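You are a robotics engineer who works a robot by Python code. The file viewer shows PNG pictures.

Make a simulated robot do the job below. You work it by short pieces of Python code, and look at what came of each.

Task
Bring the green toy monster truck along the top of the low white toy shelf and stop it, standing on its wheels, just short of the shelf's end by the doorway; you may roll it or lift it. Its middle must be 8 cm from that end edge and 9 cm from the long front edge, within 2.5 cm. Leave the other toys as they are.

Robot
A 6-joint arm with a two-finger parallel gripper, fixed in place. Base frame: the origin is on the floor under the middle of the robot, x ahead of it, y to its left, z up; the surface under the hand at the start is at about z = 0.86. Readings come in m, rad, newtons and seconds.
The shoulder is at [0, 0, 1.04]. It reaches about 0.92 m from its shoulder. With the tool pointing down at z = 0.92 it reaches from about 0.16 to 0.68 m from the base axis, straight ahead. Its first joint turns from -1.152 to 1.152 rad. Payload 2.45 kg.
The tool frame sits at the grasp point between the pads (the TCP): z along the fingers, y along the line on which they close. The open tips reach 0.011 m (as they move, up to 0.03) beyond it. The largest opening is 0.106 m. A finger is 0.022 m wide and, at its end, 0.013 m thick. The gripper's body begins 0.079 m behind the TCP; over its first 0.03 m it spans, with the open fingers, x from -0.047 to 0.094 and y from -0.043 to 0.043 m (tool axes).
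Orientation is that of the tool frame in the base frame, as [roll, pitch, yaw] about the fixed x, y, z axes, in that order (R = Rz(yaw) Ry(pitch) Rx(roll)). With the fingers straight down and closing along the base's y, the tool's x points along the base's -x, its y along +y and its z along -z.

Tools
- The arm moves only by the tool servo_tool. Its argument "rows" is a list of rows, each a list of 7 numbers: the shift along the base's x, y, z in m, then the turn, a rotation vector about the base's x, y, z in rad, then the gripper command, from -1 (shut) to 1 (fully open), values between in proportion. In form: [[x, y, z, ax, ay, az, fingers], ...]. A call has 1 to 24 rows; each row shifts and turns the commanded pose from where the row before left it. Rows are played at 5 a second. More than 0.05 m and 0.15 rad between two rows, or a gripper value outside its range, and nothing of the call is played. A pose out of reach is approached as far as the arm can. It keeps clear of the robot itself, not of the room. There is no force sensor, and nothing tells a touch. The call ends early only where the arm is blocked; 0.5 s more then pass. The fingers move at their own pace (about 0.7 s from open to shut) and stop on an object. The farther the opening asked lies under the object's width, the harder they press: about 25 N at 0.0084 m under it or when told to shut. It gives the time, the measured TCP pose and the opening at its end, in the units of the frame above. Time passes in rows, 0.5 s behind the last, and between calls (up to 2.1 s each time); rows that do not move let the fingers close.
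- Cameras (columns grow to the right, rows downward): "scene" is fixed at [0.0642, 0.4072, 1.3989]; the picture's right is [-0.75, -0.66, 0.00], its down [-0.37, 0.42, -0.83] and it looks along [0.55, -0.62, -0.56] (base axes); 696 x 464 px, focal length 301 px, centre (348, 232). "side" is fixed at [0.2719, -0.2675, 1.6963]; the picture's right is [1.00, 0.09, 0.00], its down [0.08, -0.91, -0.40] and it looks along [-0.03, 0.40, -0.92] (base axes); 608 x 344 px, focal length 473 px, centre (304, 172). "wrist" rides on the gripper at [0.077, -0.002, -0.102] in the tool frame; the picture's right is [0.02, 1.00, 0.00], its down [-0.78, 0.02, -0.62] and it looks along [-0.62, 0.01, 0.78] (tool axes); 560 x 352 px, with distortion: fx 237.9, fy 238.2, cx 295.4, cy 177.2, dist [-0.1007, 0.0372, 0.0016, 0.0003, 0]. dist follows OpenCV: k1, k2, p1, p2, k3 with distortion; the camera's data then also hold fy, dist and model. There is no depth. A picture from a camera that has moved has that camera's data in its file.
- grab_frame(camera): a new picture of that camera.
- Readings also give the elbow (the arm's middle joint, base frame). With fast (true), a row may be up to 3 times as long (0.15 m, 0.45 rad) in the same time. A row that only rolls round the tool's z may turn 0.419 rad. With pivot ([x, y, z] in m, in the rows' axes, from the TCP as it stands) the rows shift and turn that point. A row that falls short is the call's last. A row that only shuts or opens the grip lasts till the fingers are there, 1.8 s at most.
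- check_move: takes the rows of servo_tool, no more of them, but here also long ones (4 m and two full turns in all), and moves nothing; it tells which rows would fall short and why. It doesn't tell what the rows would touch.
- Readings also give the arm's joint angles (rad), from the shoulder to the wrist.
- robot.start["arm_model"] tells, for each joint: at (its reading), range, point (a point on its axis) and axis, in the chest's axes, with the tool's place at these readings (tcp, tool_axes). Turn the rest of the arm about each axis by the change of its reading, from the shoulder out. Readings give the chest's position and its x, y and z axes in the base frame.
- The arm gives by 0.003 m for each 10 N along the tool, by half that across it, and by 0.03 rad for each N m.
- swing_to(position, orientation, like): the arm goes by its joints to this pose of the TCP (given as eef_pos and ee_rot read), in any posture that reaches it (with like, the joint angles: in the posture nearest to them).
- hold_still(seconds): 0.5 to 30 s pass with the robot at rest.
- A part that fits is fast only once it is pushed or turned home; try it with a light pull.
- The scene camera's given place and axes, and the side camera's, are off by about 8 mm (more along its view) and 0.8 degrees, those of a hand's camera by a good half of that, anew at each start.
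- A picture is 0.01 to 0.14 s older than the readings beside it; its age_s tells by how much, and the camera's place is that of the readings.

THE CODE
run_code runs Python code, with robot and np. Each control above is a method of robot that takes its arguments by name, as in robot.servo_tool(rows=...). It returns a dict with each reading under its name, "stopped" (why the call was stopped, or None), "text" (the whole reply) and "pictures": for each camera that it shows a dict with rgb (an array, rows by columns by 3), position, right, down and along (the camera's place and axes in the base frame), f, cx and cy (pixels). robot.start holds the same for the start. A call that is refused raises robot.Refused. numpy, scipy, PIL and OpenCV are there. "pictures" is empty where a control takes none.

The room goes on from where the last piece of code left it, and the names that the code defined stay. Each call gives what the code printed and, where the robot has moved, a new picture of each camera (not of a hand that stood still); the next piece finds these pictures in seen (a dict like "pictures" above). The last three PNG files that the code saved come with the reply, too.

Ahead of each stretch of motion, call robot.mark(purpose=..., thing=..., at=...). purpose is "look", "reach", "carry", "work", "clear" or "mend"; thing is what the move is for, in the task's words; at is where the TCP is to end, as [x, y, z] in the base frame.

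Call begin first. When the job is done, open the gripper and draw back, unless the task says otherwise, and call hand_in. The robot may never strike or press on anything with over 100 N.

Request:
begin()

```text
The code runs in /workdir/runs/start0.
clock: 0.0
eef_pos: [0.389, 0.0453, 1.1766]
ee_rot: [3.141, -0.001, -3.141]
finger_gap: 0.1061
joint angles: [-0.117, 0.028, 0.0, 1.393, 0.0, 1.571, 0.117]
elbow: [0.0118, -0.0008, 1.3502]
chest position: [-0.0002, 0.0002, 1.0394]
chest axes: [[1.0, 0.0, 0.0], [0.0, 1.0, 0.0], [0.0, 0.0, 1.0]]
at 0 s; pictures: scene, wrist, side
```

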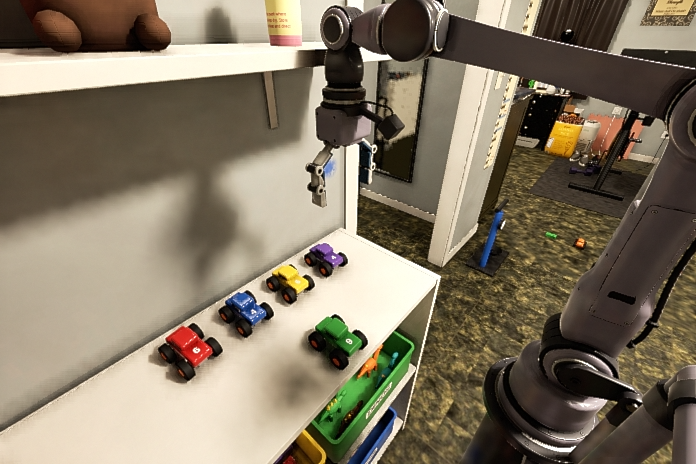

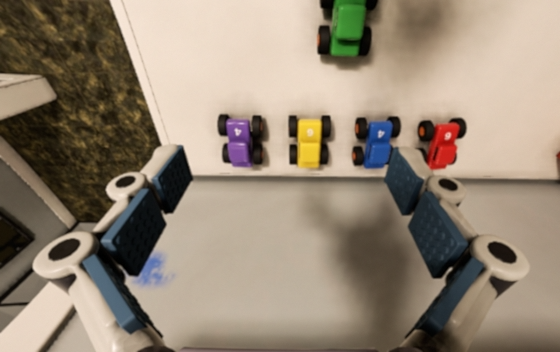

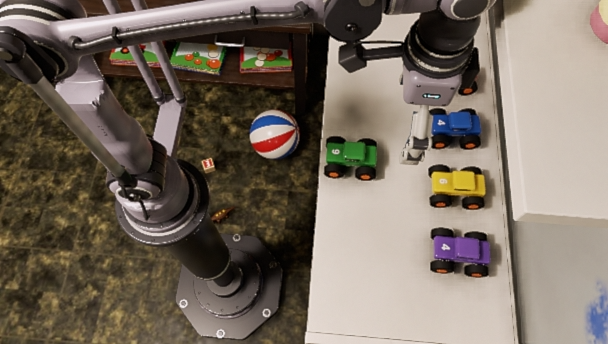

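```python
from PIL import Image
import cv2
st=robot.start
print({k:(v if k!='pictures' else None) for k,v in st.items()})
P=st['pictures']
for c,p in P.items():
    print(c,{k:v for k,v in p.items() if k!='rgb'})
def save(p,name,box=None,s=3):
    im=Image.fromarray(np.asarray(p['rgb']).astype(np.uint8))
    if box: im=im.crop(box)
    im=im.resize((im.width*s,im.height*s),Image.LANCZOS)
    im.save(name)
save(P['scene'],'scene.png',(140,200,470,464),4)
save(P['side'],'side.png',(280,90,560,344),4)
save(P['wrist'],'wrist.png',None,2)
```

```text
{'stopped': None, 'text': 'clock: 0.0\neef_pos: [0.389, 0.0453, 1.1766]\nee_rot: [3.141, -0.001, -3.141]\nfinger_gap: 0.1061\njoint angles: [-0.117, 0.028, 0.0, 1.393, 0.0, 1.571, 0.117]\nelbow: [0.0118, -0.0008, 1.3502]\nchest position: [-0.0002, 0.0002, 1.0394]\nchest axes: [[1.0, 0.0, 0.0], [0.0, 1.0, 0.0], [0.0, 0.0, 1.0]]', 'clock': 0.0, 'eef_pos': [0.389, 0.0453, 1.1766], 'ee_rot': [3.141, -0.001, -3.141], 'finger_gap': 0.1061, 'joint angles': [-0.117, 0.028, 0.0, 1.393, 0.0, 1.571, 0.117], 'elbow': [0.0118, -0.0008, 1.3502], 'chest position': [-0.0002, 0.0002, 1.0394], 'chest axes': [[1.0, 0.0, 0.0], [0.0, 1.0, 0.0], [0.0, 0.0, 1.0]], 'pictures': None, 'arm_model': {'at': [-0.11606, 0.02758, 0.0, 1.39295, 0.0, 1.57062, 0.11606], 'range': [[-1.11701, 1.11701], [-0.90757, 1.46608], [0.0, 0.0], [0.48869, 2.9147], [-2.86234, 2.86234], [-2.00713, 2.00713], [-3.00197, 3.00197]], 'point': [[0.0, 0.0, -0.115], [0.0, 0.0, 0.0], [0.0026, 0.0003, 0.0936], [0.0085, 0.001, 0.3119], [0.2901, 0.0338, 0.3628], [0.3894, 0.0454, 0.3628], [0.3894, 0.0454, 0.2988]], 'axis': [[0.0, 0.0, -1.0], [0.0, 0.0, 0.0], [0.0, 0.0, 0.0], [0.0, 0.0, 0.0], [0.9933, 0.1159, 0.0], [-0.1159, 0.9933, 0.0], [0.0002, 0.0, -1.0]], 'slides': [False, False, False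, False, False, False, False], 'tcp': [0.3895, 0.0454, 0.1368], 'tool_axes': [[-1.0, -0.0001, -0.0002], [0.0, 1.0, 0.0], [0.0002, 0.0, -1.0]]}}
scene {'position': array([0.0642, 0.4072, 1.3989]), 'right': array([-0.7502, -0.6612,  0.    ]), 'down': array([-0.3733,  0.4236, -0.8254]), 'along': array([ 0.5457, -0.6192, -0.5646]), 'f': 301.2, 'cx': 348.0, 'cy': 232.0, 'age_s': 0.03}
wrist {'position': array([0.3122, 0.0439, 1.279 ]), 'right': array([-2.230e-02,  9.998e-01, -1.000e-04]), 'down': array([0.7822, 0.0175, 0.6228]), 'along': array([ 0.6227,  0.0138, -0.7823]), 'f': 237.9, 'cx': 295.4, 'cy': 177.2, 'fy': 238.2, 'dist': array([-0.1007,  0.0372,  0.0016,  0.0003,  0.    ]), 'model': 'radial', 'age_s': 0.047}
side {'position': array([ 0.2719, -0.2675,  1.6963]), 'right': array([0.9963, 0.0864, 0.    ]), 'down': array([ 0.0793, -0.9136, -0.3988]), 'along': array([-0.0345,  0.3973, -0.917 ]), 'f': 472.6, 'cx': 304.0, 'cy': 172.0, 'age_s': 0.088}
at 0 s; pictures: scene.png, side.png, wrist.png
```

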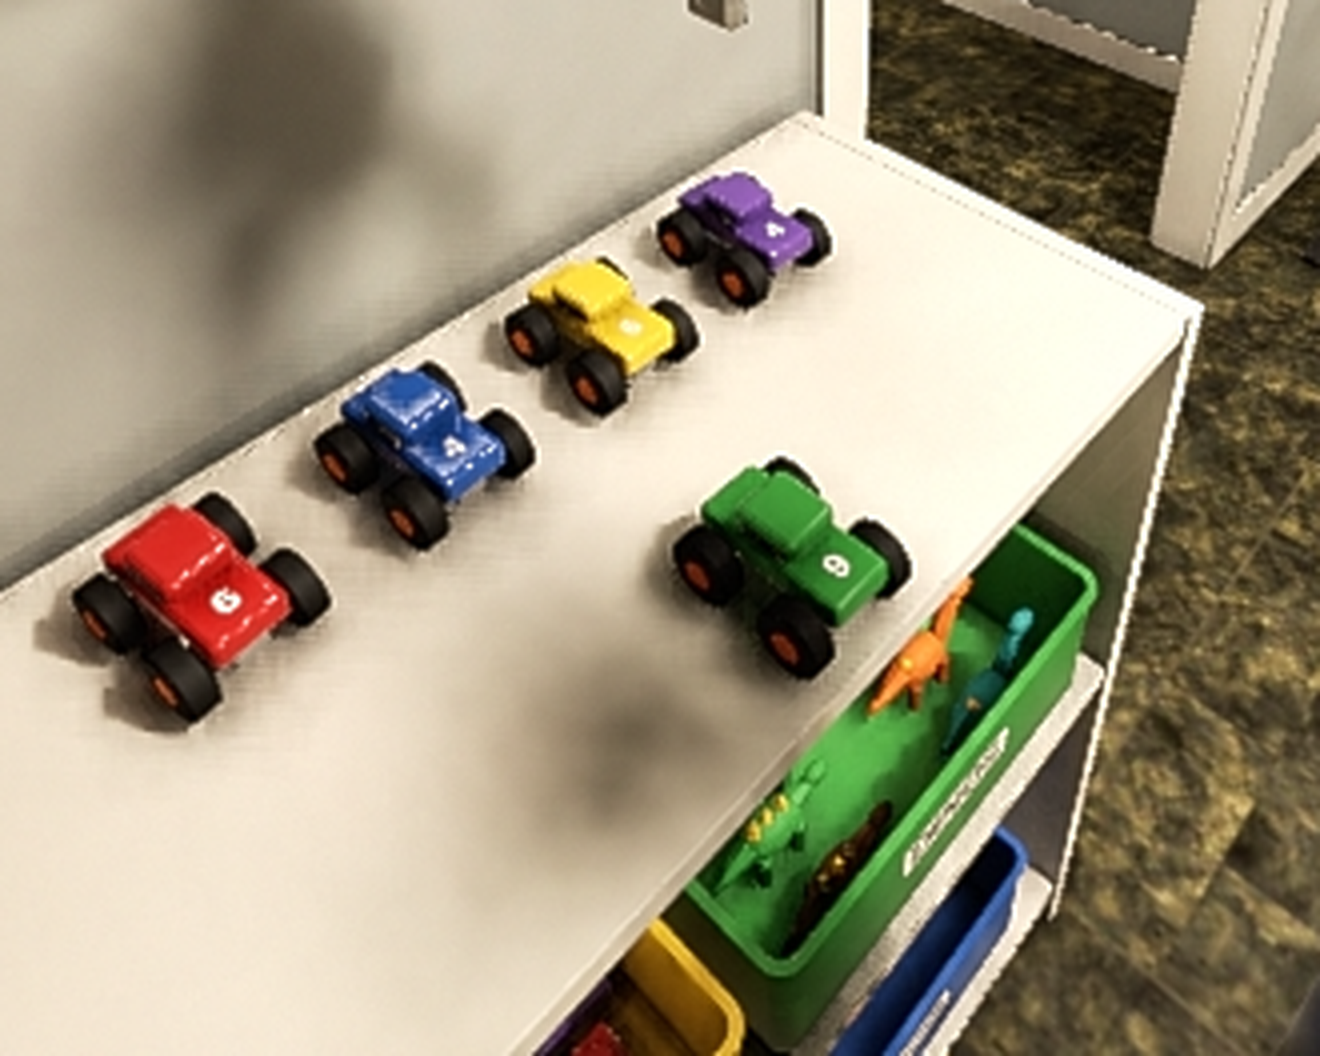

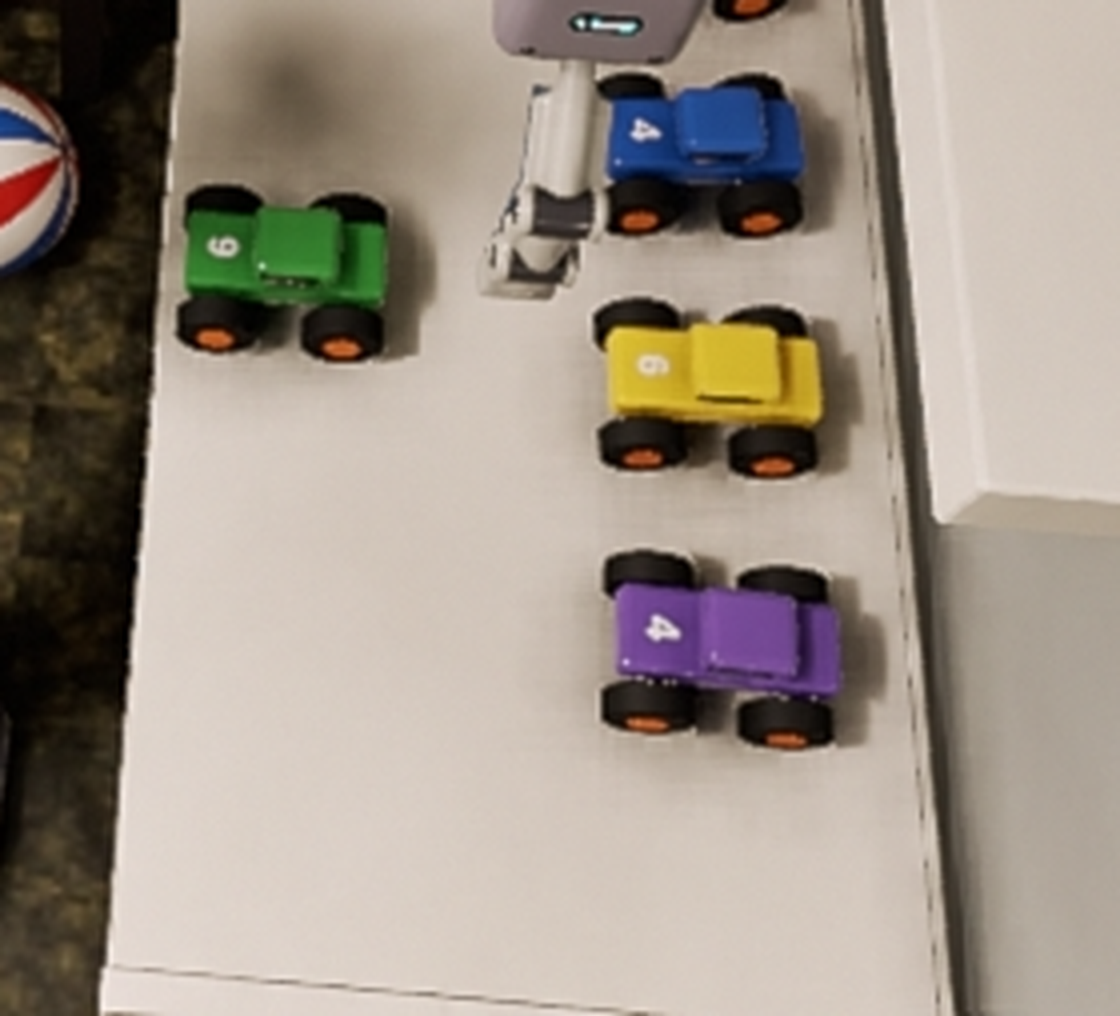

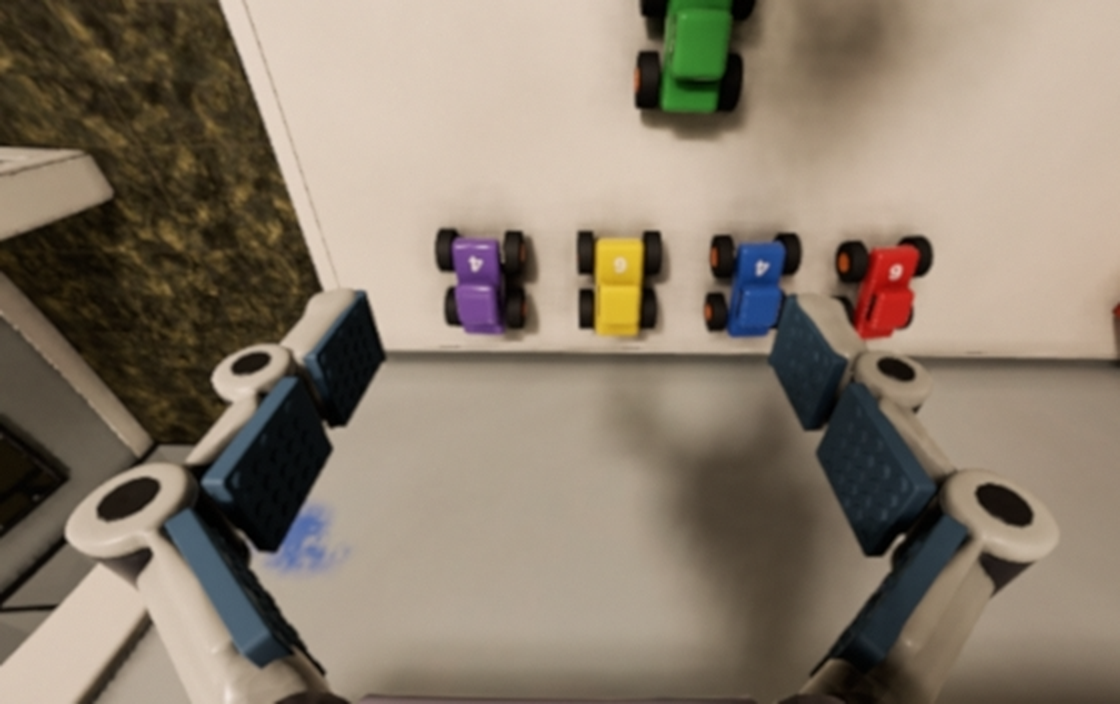

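```python
def ray(p,u,v):
    if 'dist' in p and p.get('dist') is not None:
        K=np.array([[p['f'],0,p['cx']],[0,p.get('fy',p['f']),p['cy']],[0,0,1]])
        n=cv2.undistortPoints(np.array([[[u,v]]],float),K,np.array(p['dist'],float))[0,0]
    else:
        n=[(u-p['cx'])/p['f'],(v-p['cy'])/p['f']]
    d=np.array(p['along'])+n[0]*np.array(p['right'])+n[1]*np.array(p['down'])
    return np.array(p['position'],float),d/np.linalg.norm(d)
def onz(p,u,v,z):
    o,d=ray(p,u,v); return o+d*(z-o[2])/d[2]
def tri(obs):
    A=np.zeros((3,3));b=np.zeros(3);rs=[]
    for p,u,v in obs:
        o,d=ray(p,u,v);M=np.eye(3)-np.outer(d,d);A+=M;b+=M@o;rs.append((o,M))
    x=np.linalg.solve(A,b)
    return x,[round(float(np.linalg.norm(M@(x-o))),4) for o,M in rs]
def proj(p,X):
    X=np.array(X,float)-p['position']
    c=np.array([X@p['right'],X@p['down'],X@p['along']])
    if 'dist' in p and p.get('dist') is not None:
        K=np.array([[p['f'],0,p['cx']],[0,p.get('fy',p['f']),p['cy']],[0,0,1]])
        return cv2.projectPoints(c[None],np.zeros(3),np.zeros(3),K,np.array(p['dist'],float))[0][0,0]
    return np.array([p['cx']+p['f']*c[0]/c[2],p['cy']+p['f']*c[1]/c[2]])
np.set_printoptions(precision=4,suppress=True)
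save(P['side'],'a.png',(290,300,540,344),5)
save(P['side'],'b.png',(310,125,390,190),12)
save(P['scene'],'c.png',(295,300,380,380),12)
S,D,W=P['scene'],P['side'],P['wrist']
sc=lambda u,v:(S,140+u/4-.5,200+v/4-.5)
sd=lambda u,v:(D,280+u/4-.5,90+v/4-.5)
wr=lambda u,v:(W,u/2-.5,v/2-.5)
print('green 9',tri([sc(835,566),sd(222,245)]))
print('purple 4',tri([sc(774,230),sd(661,628),wr(476,264)]))
print('yellow 9',tri([sc(630,327),sd(653,365),wr(621,265)]))
print('blue 4',tri([sc(455,447),sd(645,130),wr(763,268)]))
print('red 6',tri([sc(226,601),wr(895,272)]))
print('corner',tri([sc(1202,305),sd(100,1012)]))
for z in(0.85,0.86,0.87):
    print(z)
    for n,o in dict(scF=sc(1202,305),scB=sc(808,112),scF2=sc(540,1040),sdF=sd(100,1012),sdF2=sd(179,0),sdseamF=sd(105,967),sdseam2=sd(720,1014),wE1=wr(220,0),wE2=wr(322,290),wB1=wr(400,352),wB2=wr(1100,358)).items():
        print(n,onz(*o,z))
```

```text
green 9 (array([0.3004, 0.132 , 0.8919]), [0.0046, 0.0046])
purple 4 (array([ 0.505 , -0.0429,  0.8958]), [0.0095, 0.0091, 0.0144])
yellow 9 (array([0.5068, 0.0832, 0.8919]), [0.0062, 0.0094, 0.0112])
blue 4 (array([0.5062, 0.2095, 0.892 ]), [0.0035, 0.0084, 0.0083])
red 6 (array([0.5147, 0.3382, 0.8867]), [0.0009, 0.0009])
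corner (array([ 0.2727, -0.2114,  0.8428]), [0.0049, 0.0049])
0.85
scF [ 0.2746 -0.202   0.85  ]
scB [ 0.6282 -0.2003  0.85  ]
scF2 [0.2706 0.3435 0.85  ]
sdF [ 0.268  -0.2134  0.85  ]
sdF2 [0.2663 0.2923 0.85  ]
sdseamF [ 0.2686 -0.1952  0.85  ]
sdseam2 [ 0.5287 -0.1916  0.85  ]
wE1 [ 0.316  -0.2374  0.85  ]
wE2 [ 0.5704 -0.2392  0.85  ]
wB1 [ 0.6534 -0.172   0.85  ]
wB2 [0.6421 0.6809 0.85  ]
0.86
scF [ 0.2707 -0.1909  0.86  ]
scB [ 0.6179 -0.1893  0.86  ]
scF2 [0.2669 0.3446 0.86  ]
sdF [ 0.2681 -0.2141  0.86  ]
sdF2 [0.2663 0.2857 0.86  ]
sdseamF [ 0.2686 -0.1961  0.86  ]
sdseam2 [ 0.5256 -0.1925  0.86  ]
wE1 [ 0.3159 -0.2309  0.86  ]
wE2 [ 0.5644 -0.2326  0.86  ]
wB1 [ 0.6455 -0.167   0.86  ]
wB2 [0.6344 0.6661 0.86  ]
0.87
scF [ 0.2669 -0.1798  0.87  ]
scB [ 0.6077 -0.1782  0.87  ]
scF2 [0.2631 0.3458 0.87  ]
sdF [ 0.2681 -0.2147  0.87  ]
sdF2 [0.2664 0.279  0.87  ]
sdseamF [ 0.2687 -0.1969  0.87  ]
sdseam2 [ 0.5226 -0.1934  0.87  ]
wE1 [ 0.3158 -0.2243  0.87  ]
wE2 [ 0.5584 -0.226   0.87  ]
wB1 [ 0.6375 -0.1619  0.87  ]
wB2 [0.6267 0.6512 0.87  ]
at 0 s; pictures: a.png, b.png, c.png
```

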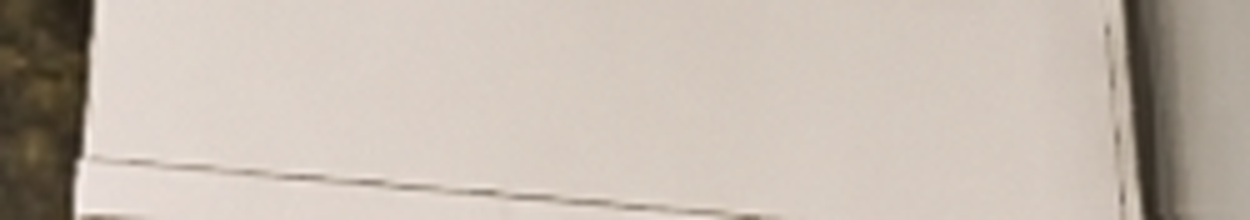

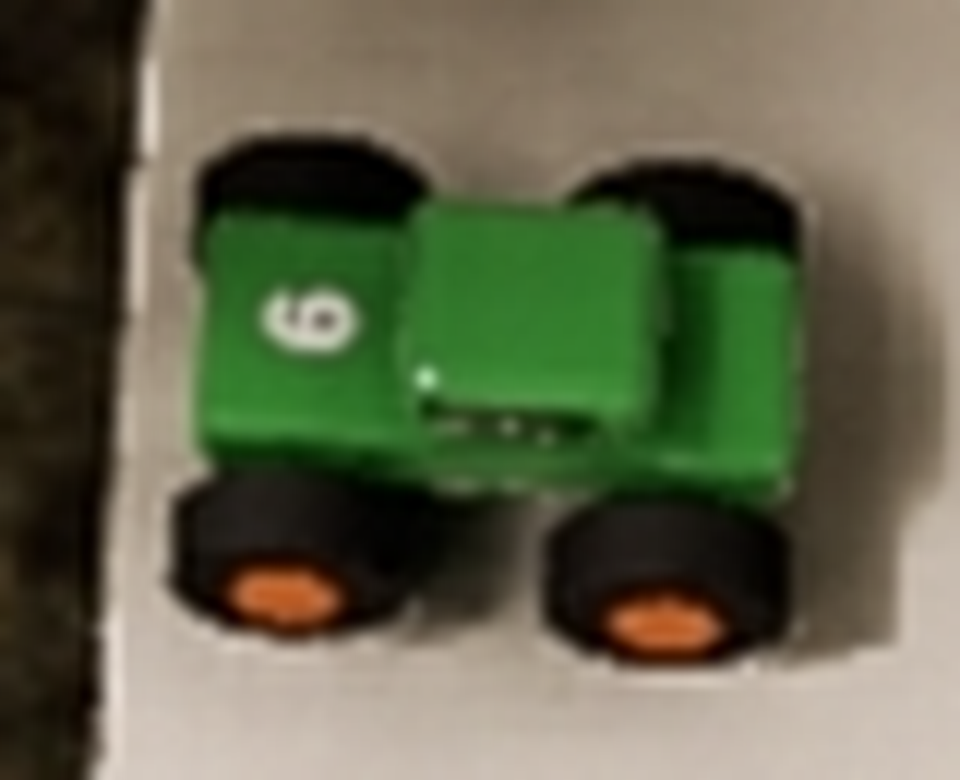

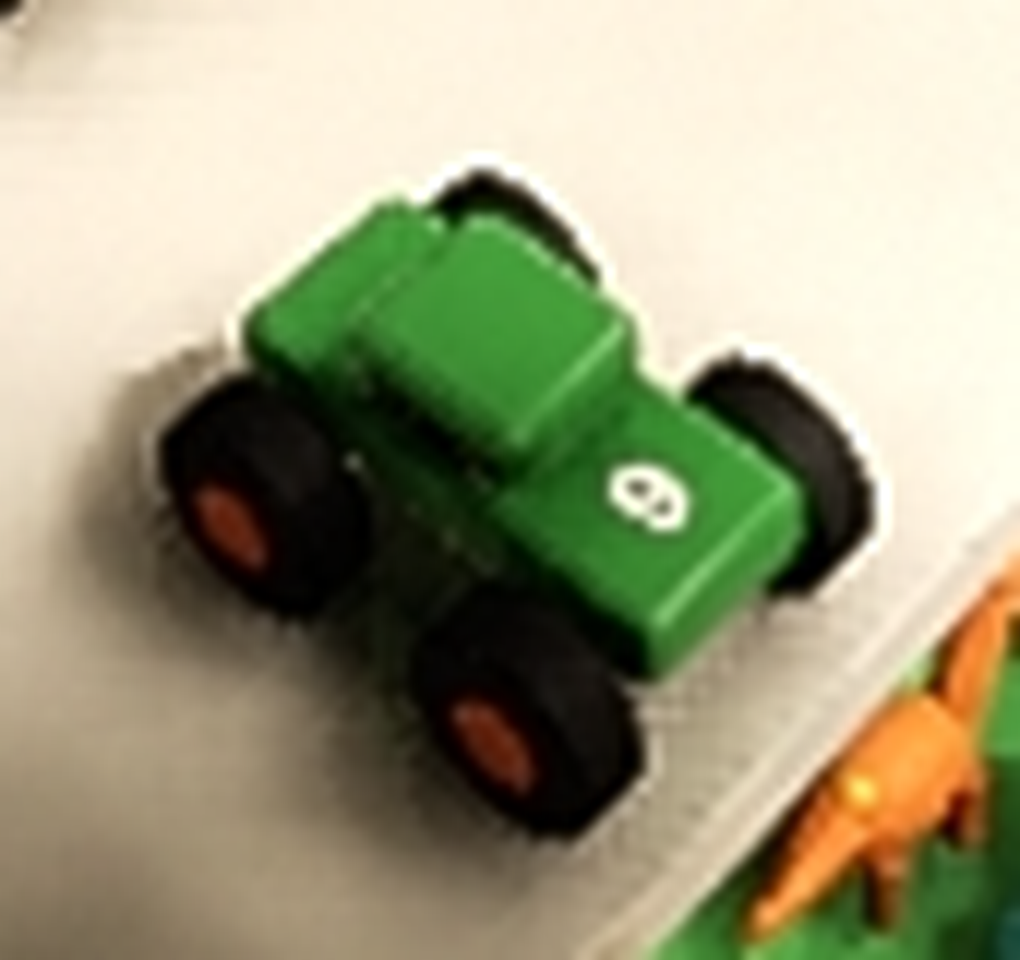

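```python
from scipy import ndimage as ndi
def blobs(p,kind,box):
    im=np.asarray(p['rgb']).astype(float);R,G,B=im[...,0],im[...,1],im[...,2]
    m=(R>100)&(R>1.5*G)&(G>1.15*B)&(G>0.25*R)&(R>2.2*B)
    mm=np.zeros_like(m);mm[box[1]:box[3],box[0]:box[2]]=True
    l,n=ndi.label(m&mm)
    for i in range(1,n+1):
        ys,xs=np.nonzero(l==i)
        if len(xs)>=3: print('  ',round(xs.mean(),1),round(ys.mean(),1),len(xs))
print('scene');blobs(S,0,(150,235,370,390))
print('side');blobs(D,0,(310,70,500,290))
print('wrist');blobs(W,0,(200,0,480,180))
save(S,'a.png',(150,235,360,390),6)
save(D,'b.png',(415,60,505,290),6)
save(W,'c.png',(200,0,480,190),5)
```

```text
scene
   307.7 260.4 10
   322.8 270.4 11
   269.8 285.2 12
   286.2 297.0 11
   223.1 316.2 9
   186.3 327.7 10
   240.2 330.2 10
   193.7 334.3 7
   196.8 335.4 5
   201.0 340.5 6
   205.0 345.0 3
   209.9 348.6 7
   209.1 353.9 16
   203.5 353.3 6
   201.5 359.7 15
   197.8 358.2 4
   365.1 367.8 101
   195.6 364.9 7
   180.9 372.6 8
side
   467.3 90.4 28
   439.4 144.7 27
   469.8 145.3 26
   333.3 174.4 29
   364.8 176.6 30
   476.0 180.0 3
   440.3 204.1 23
   473.0 206.2 27
   441.4 270.9 27
   476.0 274.8 21
wrist
   318.4 39.9 10
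   447.9 124.6 70
   356.2 128.3 19
   421.4 131.0 26
   448.0 131.0 3
   454.8 145.6 25
   429.8 145.6 14
   440.7 147.7 3
   353.4 156.0 12
   453.0 159.0 3
   437.0 161.0 9
   448.1 163.5 14
   433.4 166.8 33
at 0 s; pictures: a.png, b.png, c.png
```

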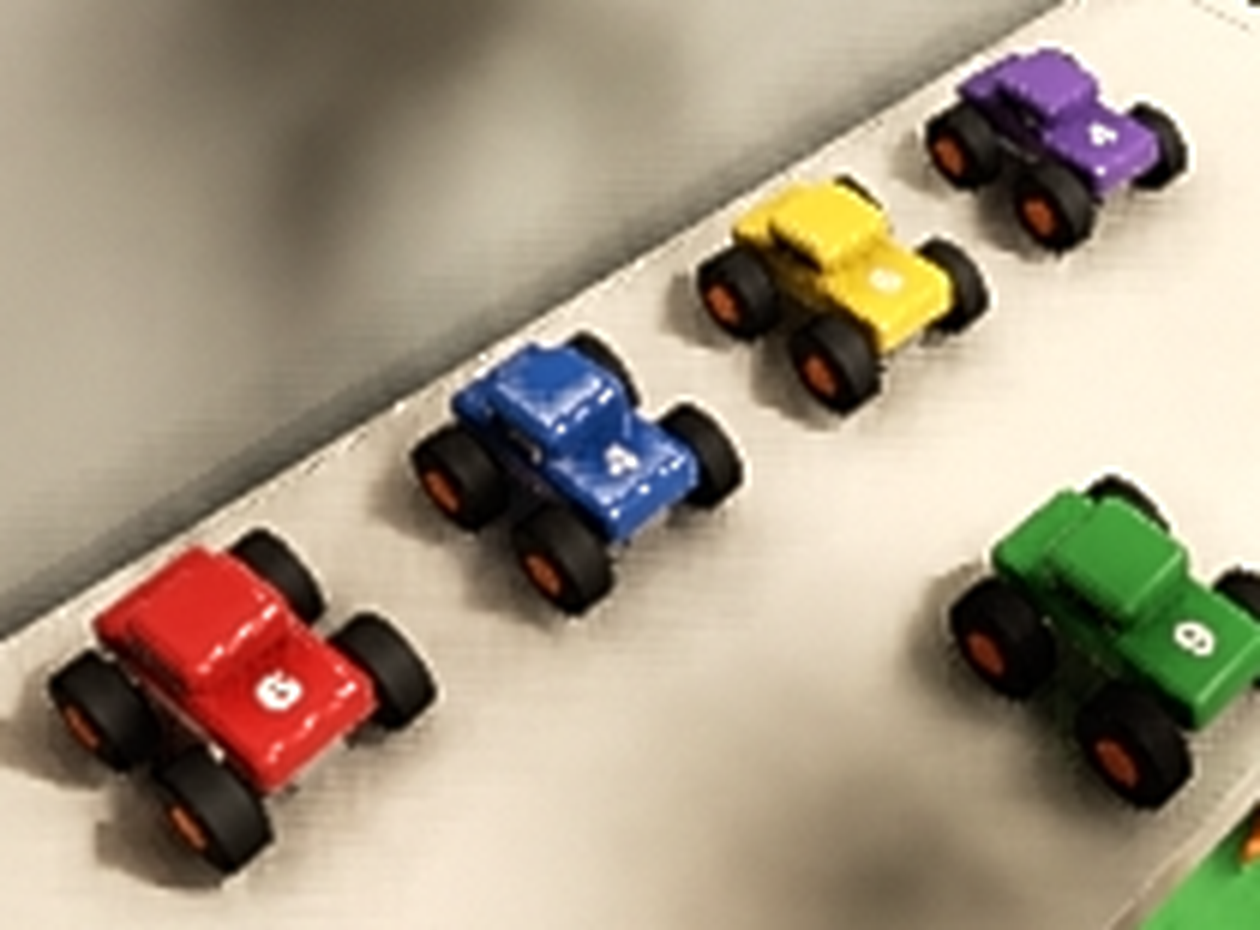

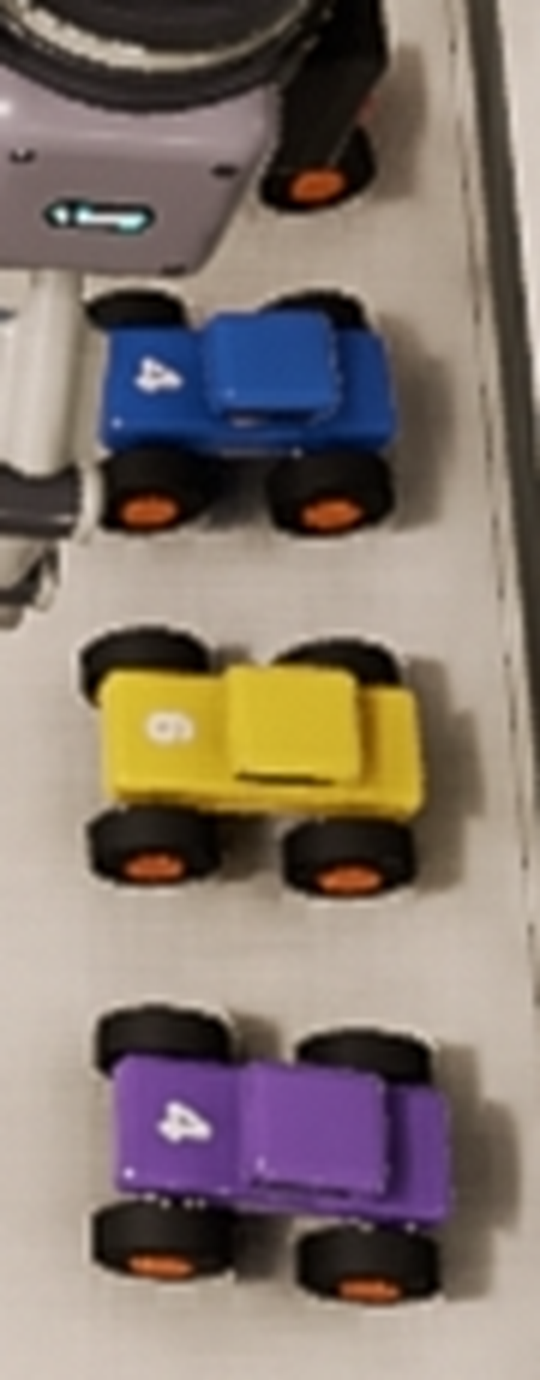

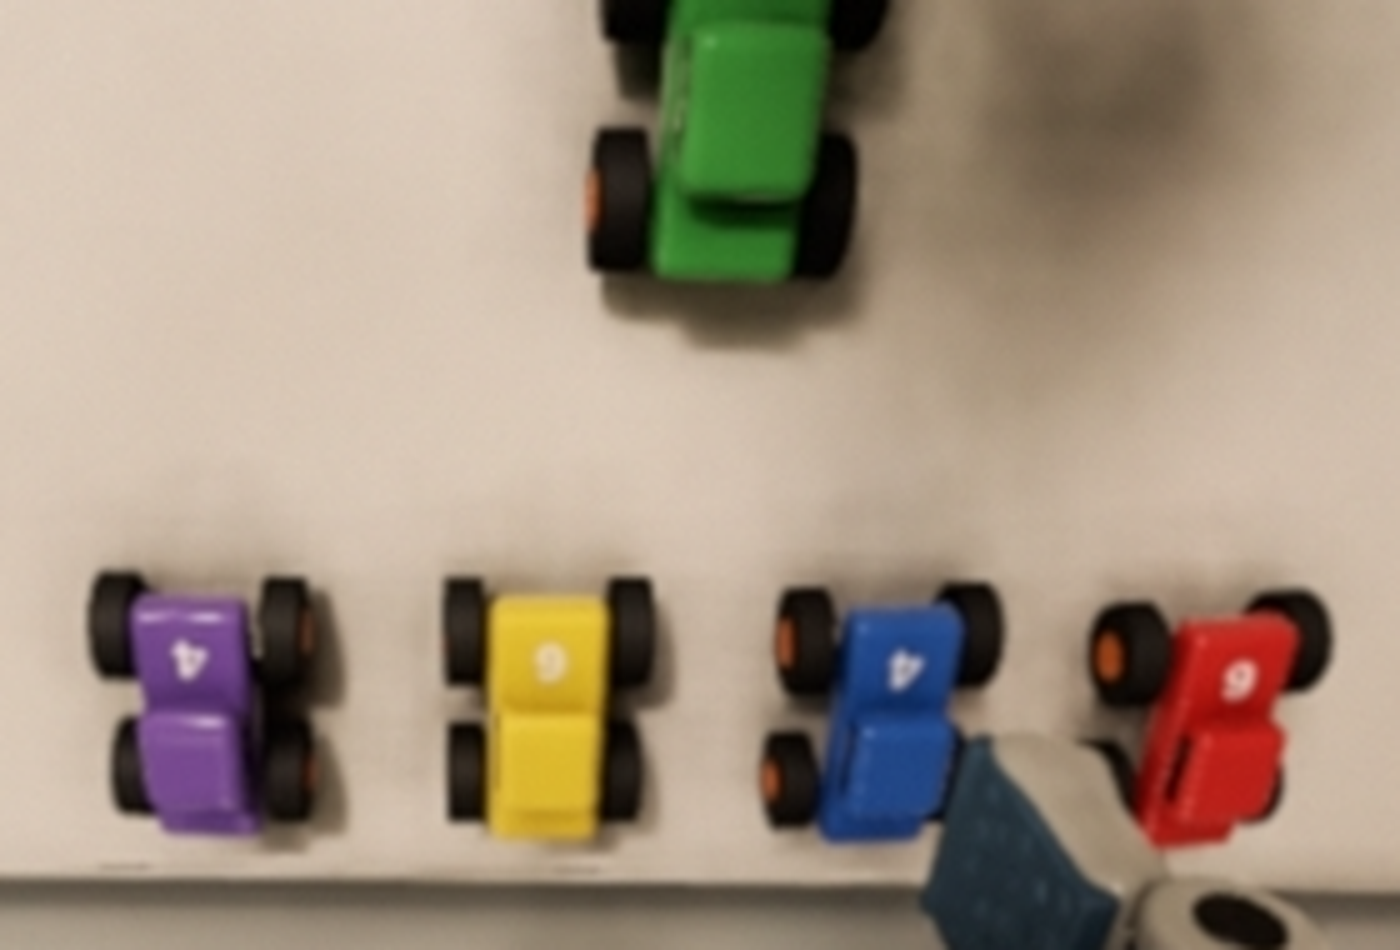

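```python
from scipy.optimize import least_squares
from scipy.spatial.transform import Rotation as Rot
# continuous pixel coords
sA=lambda u,v:(150+u/6,235+v/6)
sC=lambda u,v:(295+u/12,300+v/12)
s4=lambda u,v:(140+u/4,200+v/4)
dB=lambda u,v:(415+u/6,60+v/6)
dG=lambda u,v:(310+u/12,125+v/12)
d4=lambda u,v:(280+u/4,90+v/4)
d5=lambda u,v:(290+u/5,300+v/5)
wC=lambda u,v:(200+u/5,v/5)
w2=lambda u,v:(u/2,v/2)
pics={'S':S,'D':D,'W0':W}
# (pic,truck,feature,uv)   features: F+/F-/R+/R- hubs, N number, C cab top centre
obs=[('S','p','R+',sA(948,156)),('S','p','F+',sA(1040,215)),('S','p','N',sA(1102,134)),
('S','y','R+',sA(721,304)),('S','y','F+',sA(820,375)),('S','y','N',sA(885,280)),
('S','b','R+',sA(441,490)),('S','b','F+',sA(544,574)),('S','b','N',sA(622,461)),
('S','r','R+',sA(82,728)),('S','r','F+',sA(188,828)),('S','r','N',sA(279,691)),
('S','g','R+',sC(232,527)),('S','g','F+',sC(496,746)),('S','g','N',sC(650,497)),('S','g','C',sC(497,328)),
('D','r','R-',(467.8,90.9)),('D','b','F-',(439.9,145.2)),('D','b','R-',(470.3,145.8)),('D','b','N',dB(158,376)),
('D','y','F-',(440.8,204.6)),('D','y','R-',(473.5,206.7)),('D','y','N',dB(169,728)),
('D','p','F-',(441.9,271.2)),('D','p','R-',(476.7,275.1)),('D','p','N',dB(184,1123)),
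('D','g','F-',(333.8,174.9)),('D','g','R-',(365.3,177.1)),('D','g','N',dG(311,320)),('D','g','C',dG(535,305)),
('W0','g','R-',wC(592,201)),('W0','g','C',wC(756,112)),('W0','p','N',wC(189,660)),('W0','p','F+',wC(307,633)),('W0','p','R+',wC(311,770)),
('W0','y','N',wC(550,664)),('W0','b','N',wC(906,669)),('W0','b','F-',wC(786,643)),('W0','b','R-',wC(771,780)),
('W0','r','N',wC(1238,681)),('W0','r','F-',wC(1109,657))]
# edges: (pic, edge, uv)
eobs=[('S','front',s4(1202,305)),('S','end',s4(1202,305)),('S','end',s4(808,112)),('S','back',s4(808,112)),('S','back',s4(0,597)),
('D','front',d4(179,0)),('D','front',d5(84,150)),('D','end',d5(85,214)),('D','seam',d5(85,157)),('D','seam',d5(750,216)),('D','back',d5(1142,215)),('D','back',d4(862,0)),
('W0','end',w2(220,0)),('W0','end',w2(322,290)),('W0','seam',w2(244,0)),('W0','seam',w2(338,285)),('W0','back',w2(400,352)),('W0','back',w2(1100,358))]
names='pybrg'
def adj(p,d,wrist):
    q=dict(p);Rm=np.array([p['right'],p['down'],p['along']]).T
    Rn=Rm@Rot.from_rotvec(d[3:6]).as_matrix()
    q['position']=np.array(p['position'])+Rm@d[:3];q['right'],q['down'],q['along']=Rn.T
    return q
def unpack(x):
    cams={k:adj(p,x[0:6] if k[0]=='S' else x[6:12] if k[0]=='D' else x[12:18],k[0]=='W') for k,p in pics.items()}
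    return cams,x[18:24],x[24:32],x[32:].reshape(-1,3)
def feat(f,sh,t,zs):
    wb,hw,r,an,hn,ac,hc,_=sh
    l={'F+':(-wb/2,hw,r),'F-':(-wb/2,-hw,r),'R+':(wb/2,hw,r),'R-':(wb/2,-hw,r),'N':(an,0,hn),'C':(ac,0,hc)}[f]
    c,s=np.cos(t[2]),np.sin(t[2])
    return np.array([t[0]+c*l[0]-s*l[1],t[1]+s*l[0]+c*l[1],zs+l[2]])
def res(x):
    cams,shelf,sh,T=unpack(x);zs,xf,ye,yaw,xb,ys=shelf
    r=[]
    for k,t,f,uv in obs:
        r+=list((proj(cams[k],feat(f,sh,T[names.index(t)],zs))-uv)/(1.0 if f=='C' else 0.5))
    c,s=np.cos(yaw),np.sin(yaw)
    for k,e,uv in eobs:
        X=onz(cams[k],*uv,zs);a=c*X[0]+s*X[1];b=-s*X[0]+c*X[1]
        r.append({'front':a-xf,'back':a-xb,'end':b-ye,'seam':b-ys}[e]/0.0015)
    for i,(sp,sr) in enumerate([(0.005,0.008),(0.005,0.008),(0.003,0.005)]):
        d=x[6*i:6*i+6];r+=list(d[:3]/np.array([sp,sp,sp*1.6]))+list(d[3:]/sr)
    r.append((sh[2]-0.0225)/0.002);r.append(sh[7])
    return np.array(r)
x0=np.r_[np.zeros(18),0.85,0.268,-0.213,0,0.63,-0.195,0.065,0.04,0.022,-0.03,0.055,0.01,0.075,0,
 0.54,-0.04,0,0.54,0.08,0,0.54,0.21,0,0.54,0.34,0,0.33,0.13,0]
def solve(x0):
    o=least_squares(res,x0,loss='soft_l1',f_scale=2)
    x=o.x;sd_=np.sqrt(np.diag(np.linalg.pinv(o.jac.T@o.jac)))
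    print('rms',np.sqrt(np.mean(res(x)**2)));print('cams',x[:18].reshape(3,6))
    print('shelf zs,xf,ye,yaw,xb,ys',x[18:24],sd_[18:24]);print('shape wb,hw,r,an,hn,ac,hc',x[24:31],sd_[24:31]);print(x[32:].reshape(-1,3),sd_[-3:])
    return x
X=solve(x0)
print(np.round(res(X),1))
```

```text
rms 0.5341728173875827
cams [[ 0.0048 -0.0088  0.0045  0.013   0.0039 -0.0052]
 [ 0.0019 -0.0009 -0.0113 -0.0004  0.0034 -0.0013]
 [ 0.0029 -0.0026  0.0055  0.0062  0.0034  0.0061]]
shelf zs,xf,ye,yaw,xb,ys [ 0.865   0.2748 -0.2185  0.0029  0.6311 -0.2003] [0.0082 0.0039 0.0055 0.0046 0.0071 0.0053]
shape wb,hw,r,an,hn,ac,hc [ 0.0595  0.0372  0.0224 -0.0295  0.0455  0.0039  0.0578] [0.001  0.0007 0.0014 0.0008 0.0015 0.0011 0.0029]
[[ 0.5318 -0.0457 -0.0269]
 [ 0.5317  0.0786  0.0208]
 [ 0.5308  0.2028  0.0728]
 [ 0.5307  0.3268  0.1222]
 [ 0.3324  0.1208  0.0095]] [0.0039 0.0032 0.0117]
[ 0.8  0.2  0.5  0.6 -0.3  0.4  0.8  0.4 -0.2  0.1  0.3  0.2  0.3  0.4
 -0.1  0.1 -0.7  0.2 -0.1 -0.1  0.   0.1  0.   0.1 -0.1 -0.2  0.  -0.8
  0.2 -0.5 -0.1  0.2  0.1  0.1 -0.4  0.   0.1 -0.3 -0.5 -0.2  0.2  0.2
 -0.   0.1  0.6 -0.1  0.2  0.2 -0.2  0.2  0.1 -0.2  0.1 -0.3  0.2 -0.1
 -0.3  0.1 -0.3 -0.3  0.4 -0.5 -0.   0.2  0.2 -0.  -0.4 -0.3  0.4  1.4
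  0.4 -0.1 -0.1  0.3 -0.5 -0.1 -0.6  0.6  0.1 -0.2 -0.1  0.2  0.6  0.2
 -0.3 -1.6 -0.7 -0.7  0.1  0.2  0.2  0.1  0.1  0.5  0.6 -0.6 -0.1 -0.3
  1.5  0.1  1.  -1.8  0.6  1.6  0.5 -0.7  0.4 -0.2 -1.4 -0.   0.4 -0.2
  1.  -0.9  1.2  1.2  0.7  1.2 -0.  -0. ]
at 0 s; pictures: none, as the robot has not moved
```

```python
cmd=np.array([0.389,0.0453,1.1766]); grip=1.0
g=lambda gap:gap/0.053-1
def rows_to(target,n,g1=None,rot=(0,0,0)):
    target=np.array(target,float); g1=grip if g1 is None else g1
    s=(1-np.cos(np.linspace(0,np.pi,n+1)))/2
    return [list((target-cmd)*(s[i+1]-s[i]))+list(np.array(rot)*(s[i+1]-s[i]))+[float(grip+(g1-grip)*s[i+1])] for i in range(n)]
def play(rows):
    global cmd,grip
    r=robot.servo_tool(rows=[[float(v) for v in w] for w in rows])
    cmd=cmd+np.sum(np.array(rows)[:,:3],0);grip=rows[-1][6]
    print(r['text'],r['stopped'],'cmd',cmd);return r
tgt=[0.332,0.121,0.975]
rows=rows_to(tgt,9,g(0.068))
print(robot.check_move(rows=[[float(v) for v in w] for w in rows])['text'])
robot.mark(purpose='reach',thing='green toy monster truck',at=[0.332,0.121,0.925])
r1=play(rows)
```

```text
every row is in reach
clock: 2.5
eef_pos: [0.3332, 0.1206, 0.9756]
ee_rot: [-3.139, 0.001, 3.14]
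finger_gap: 0.068
joint angles: [-0.353, 0.026, 0.0, 2.122, -0.003, 1.571, 0.354]
elbow: [0.0091, 0.0013, 1.3528]
joints allow a turn about the tool's z of: [2.618, -3.316]
chest position: [-0.0002, 0.0002, 1.0394]
chest axes: [[1.0, 0.0, 0.0], [0.0, 1.0, 0.0], [0.0, 0.0, 1.0]] None cmd [0.332 0.121 0.975]
at 2 s; pictures: scene, wrist, side
```

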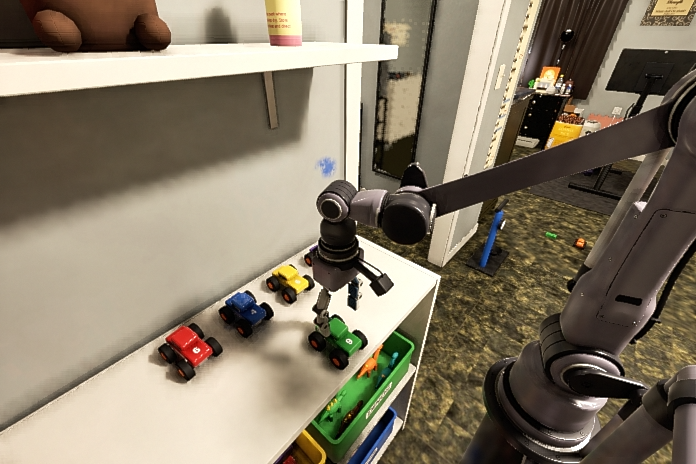

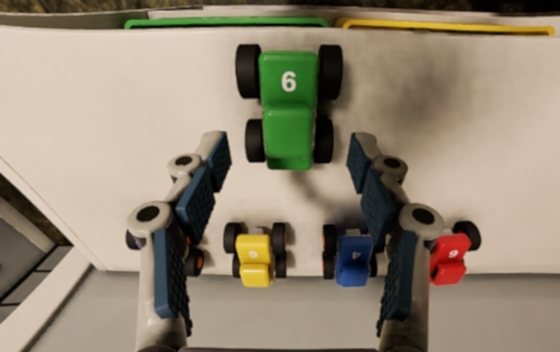

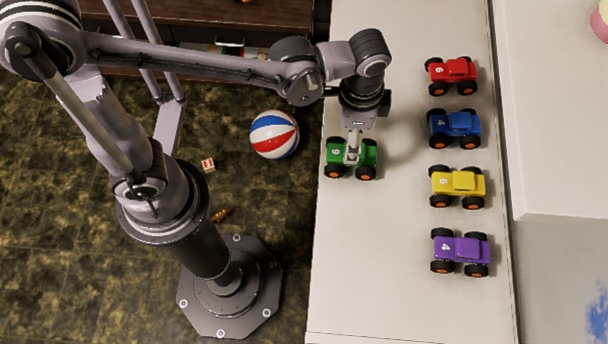

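```python
P1=dict(seen);W1=P1['wrist'];print({k:v for k,v in W1.items() if k!='rgb'})
save(W1,'a.png',(190,20,390,200),6)
save(W1,'b.png',(110,200,500,310),4)
save(W1,'c.png',None,2)
```

```text
{'position': array([0.2556, 0.1206, 1.0766]), 'right': array([-0.0185,  0.9998, -0.0043]), 'down': array([0.7808, 0.0172, 0.6245]), 'along': array([ 0.6245,  0.0081, -0.781 ]), 'f': 237.9, 'cx': 295.4, 'cy': 177.2, 'fy': 238.2, 'dist': array([-0.1007,  0.0372,  0.0016,  0.0003,  0.    ]), 'model': 'radial', 'age_s': 0.041}
at 2 s; pictures: a.png, b.png, c.png
```

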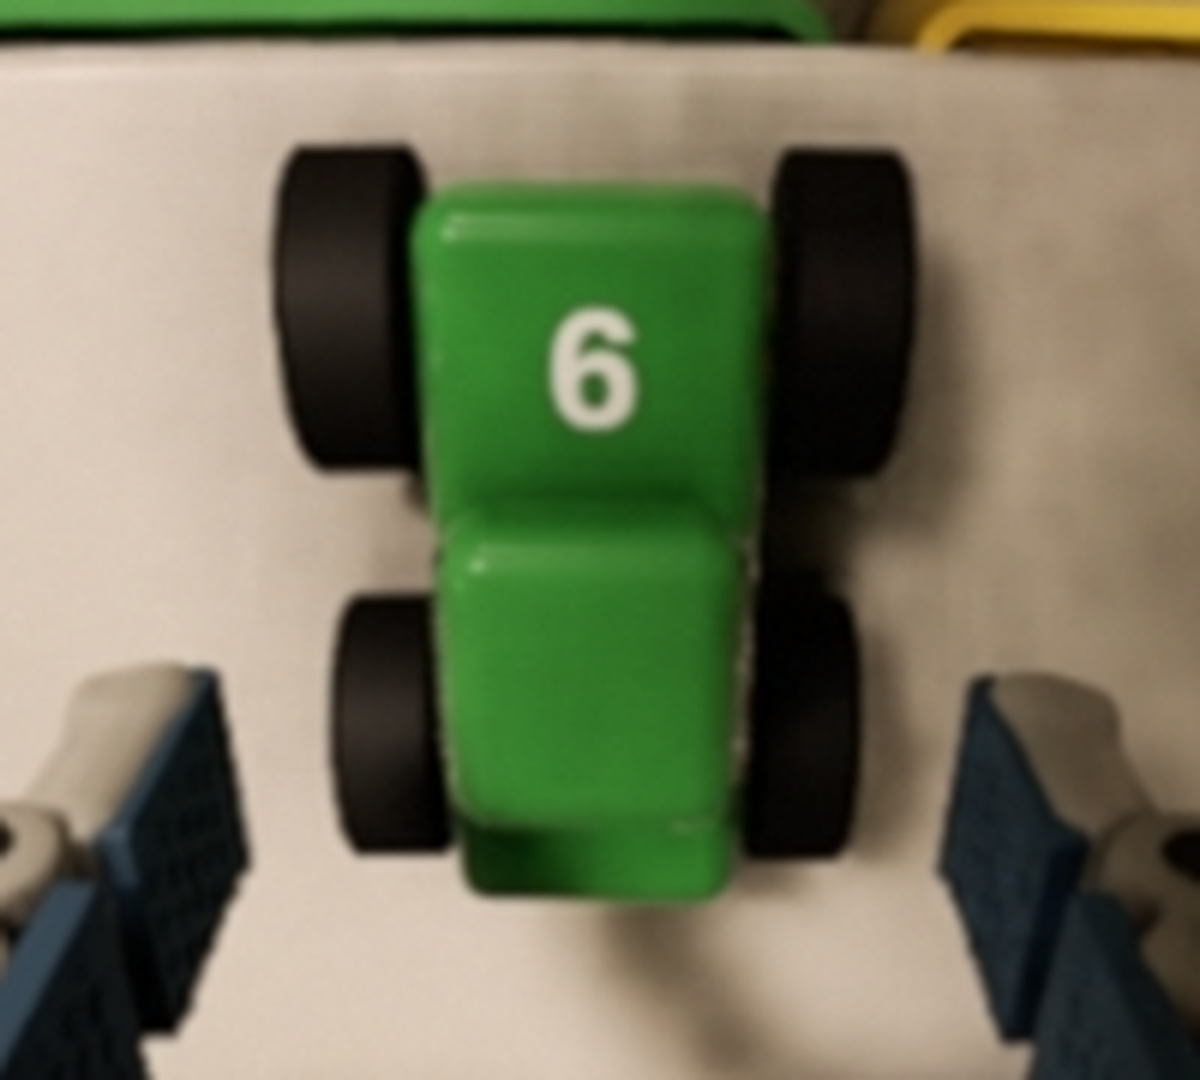

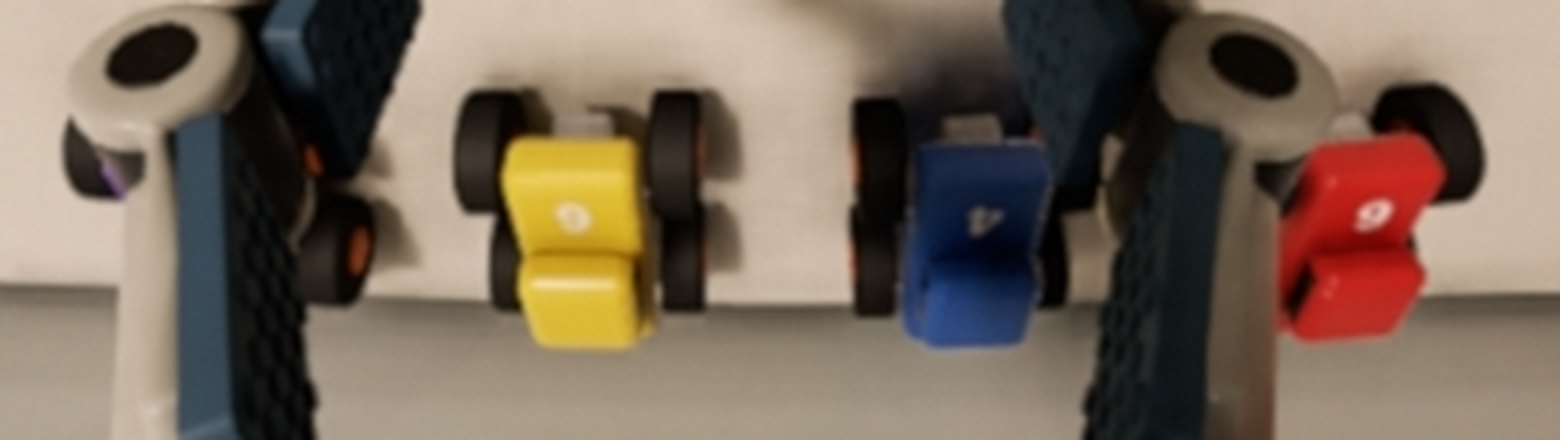

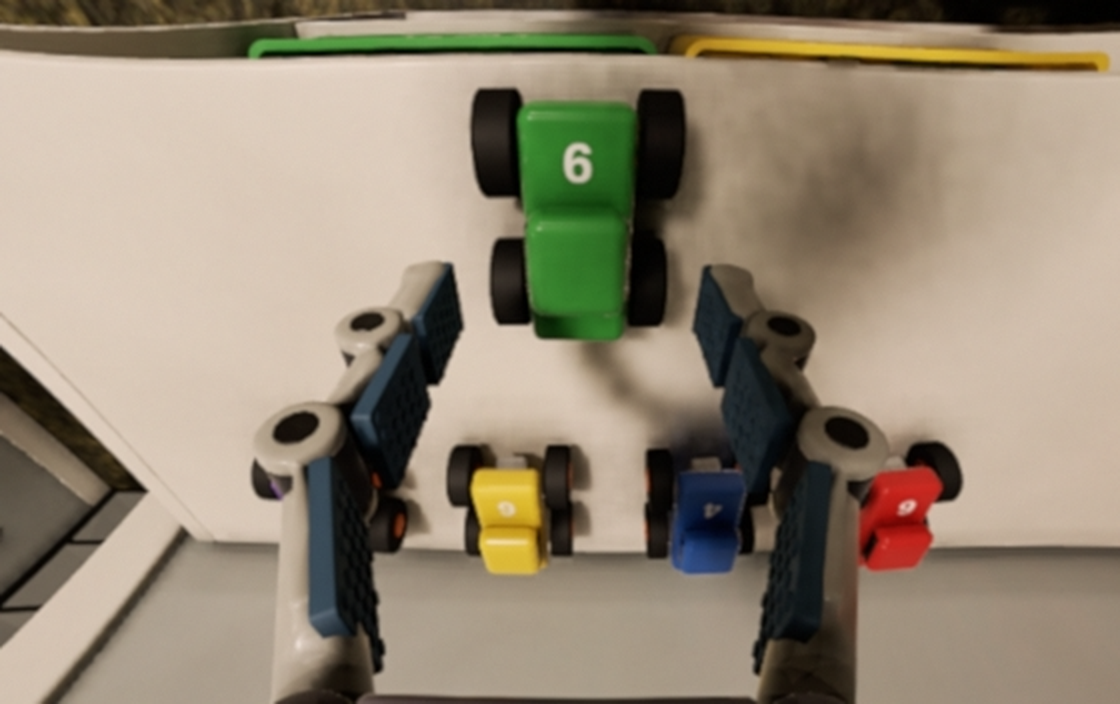

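```python
save(P1['scene'],'d.png',(295,265,400,380),9)
save(P1['side'],'e.png',(315,100,395,190),11)
save(P1['side'],'f.png',(415,50,495,105),10)
```

```text
at 2 s; pictures: d.png, e.png, f.png
```

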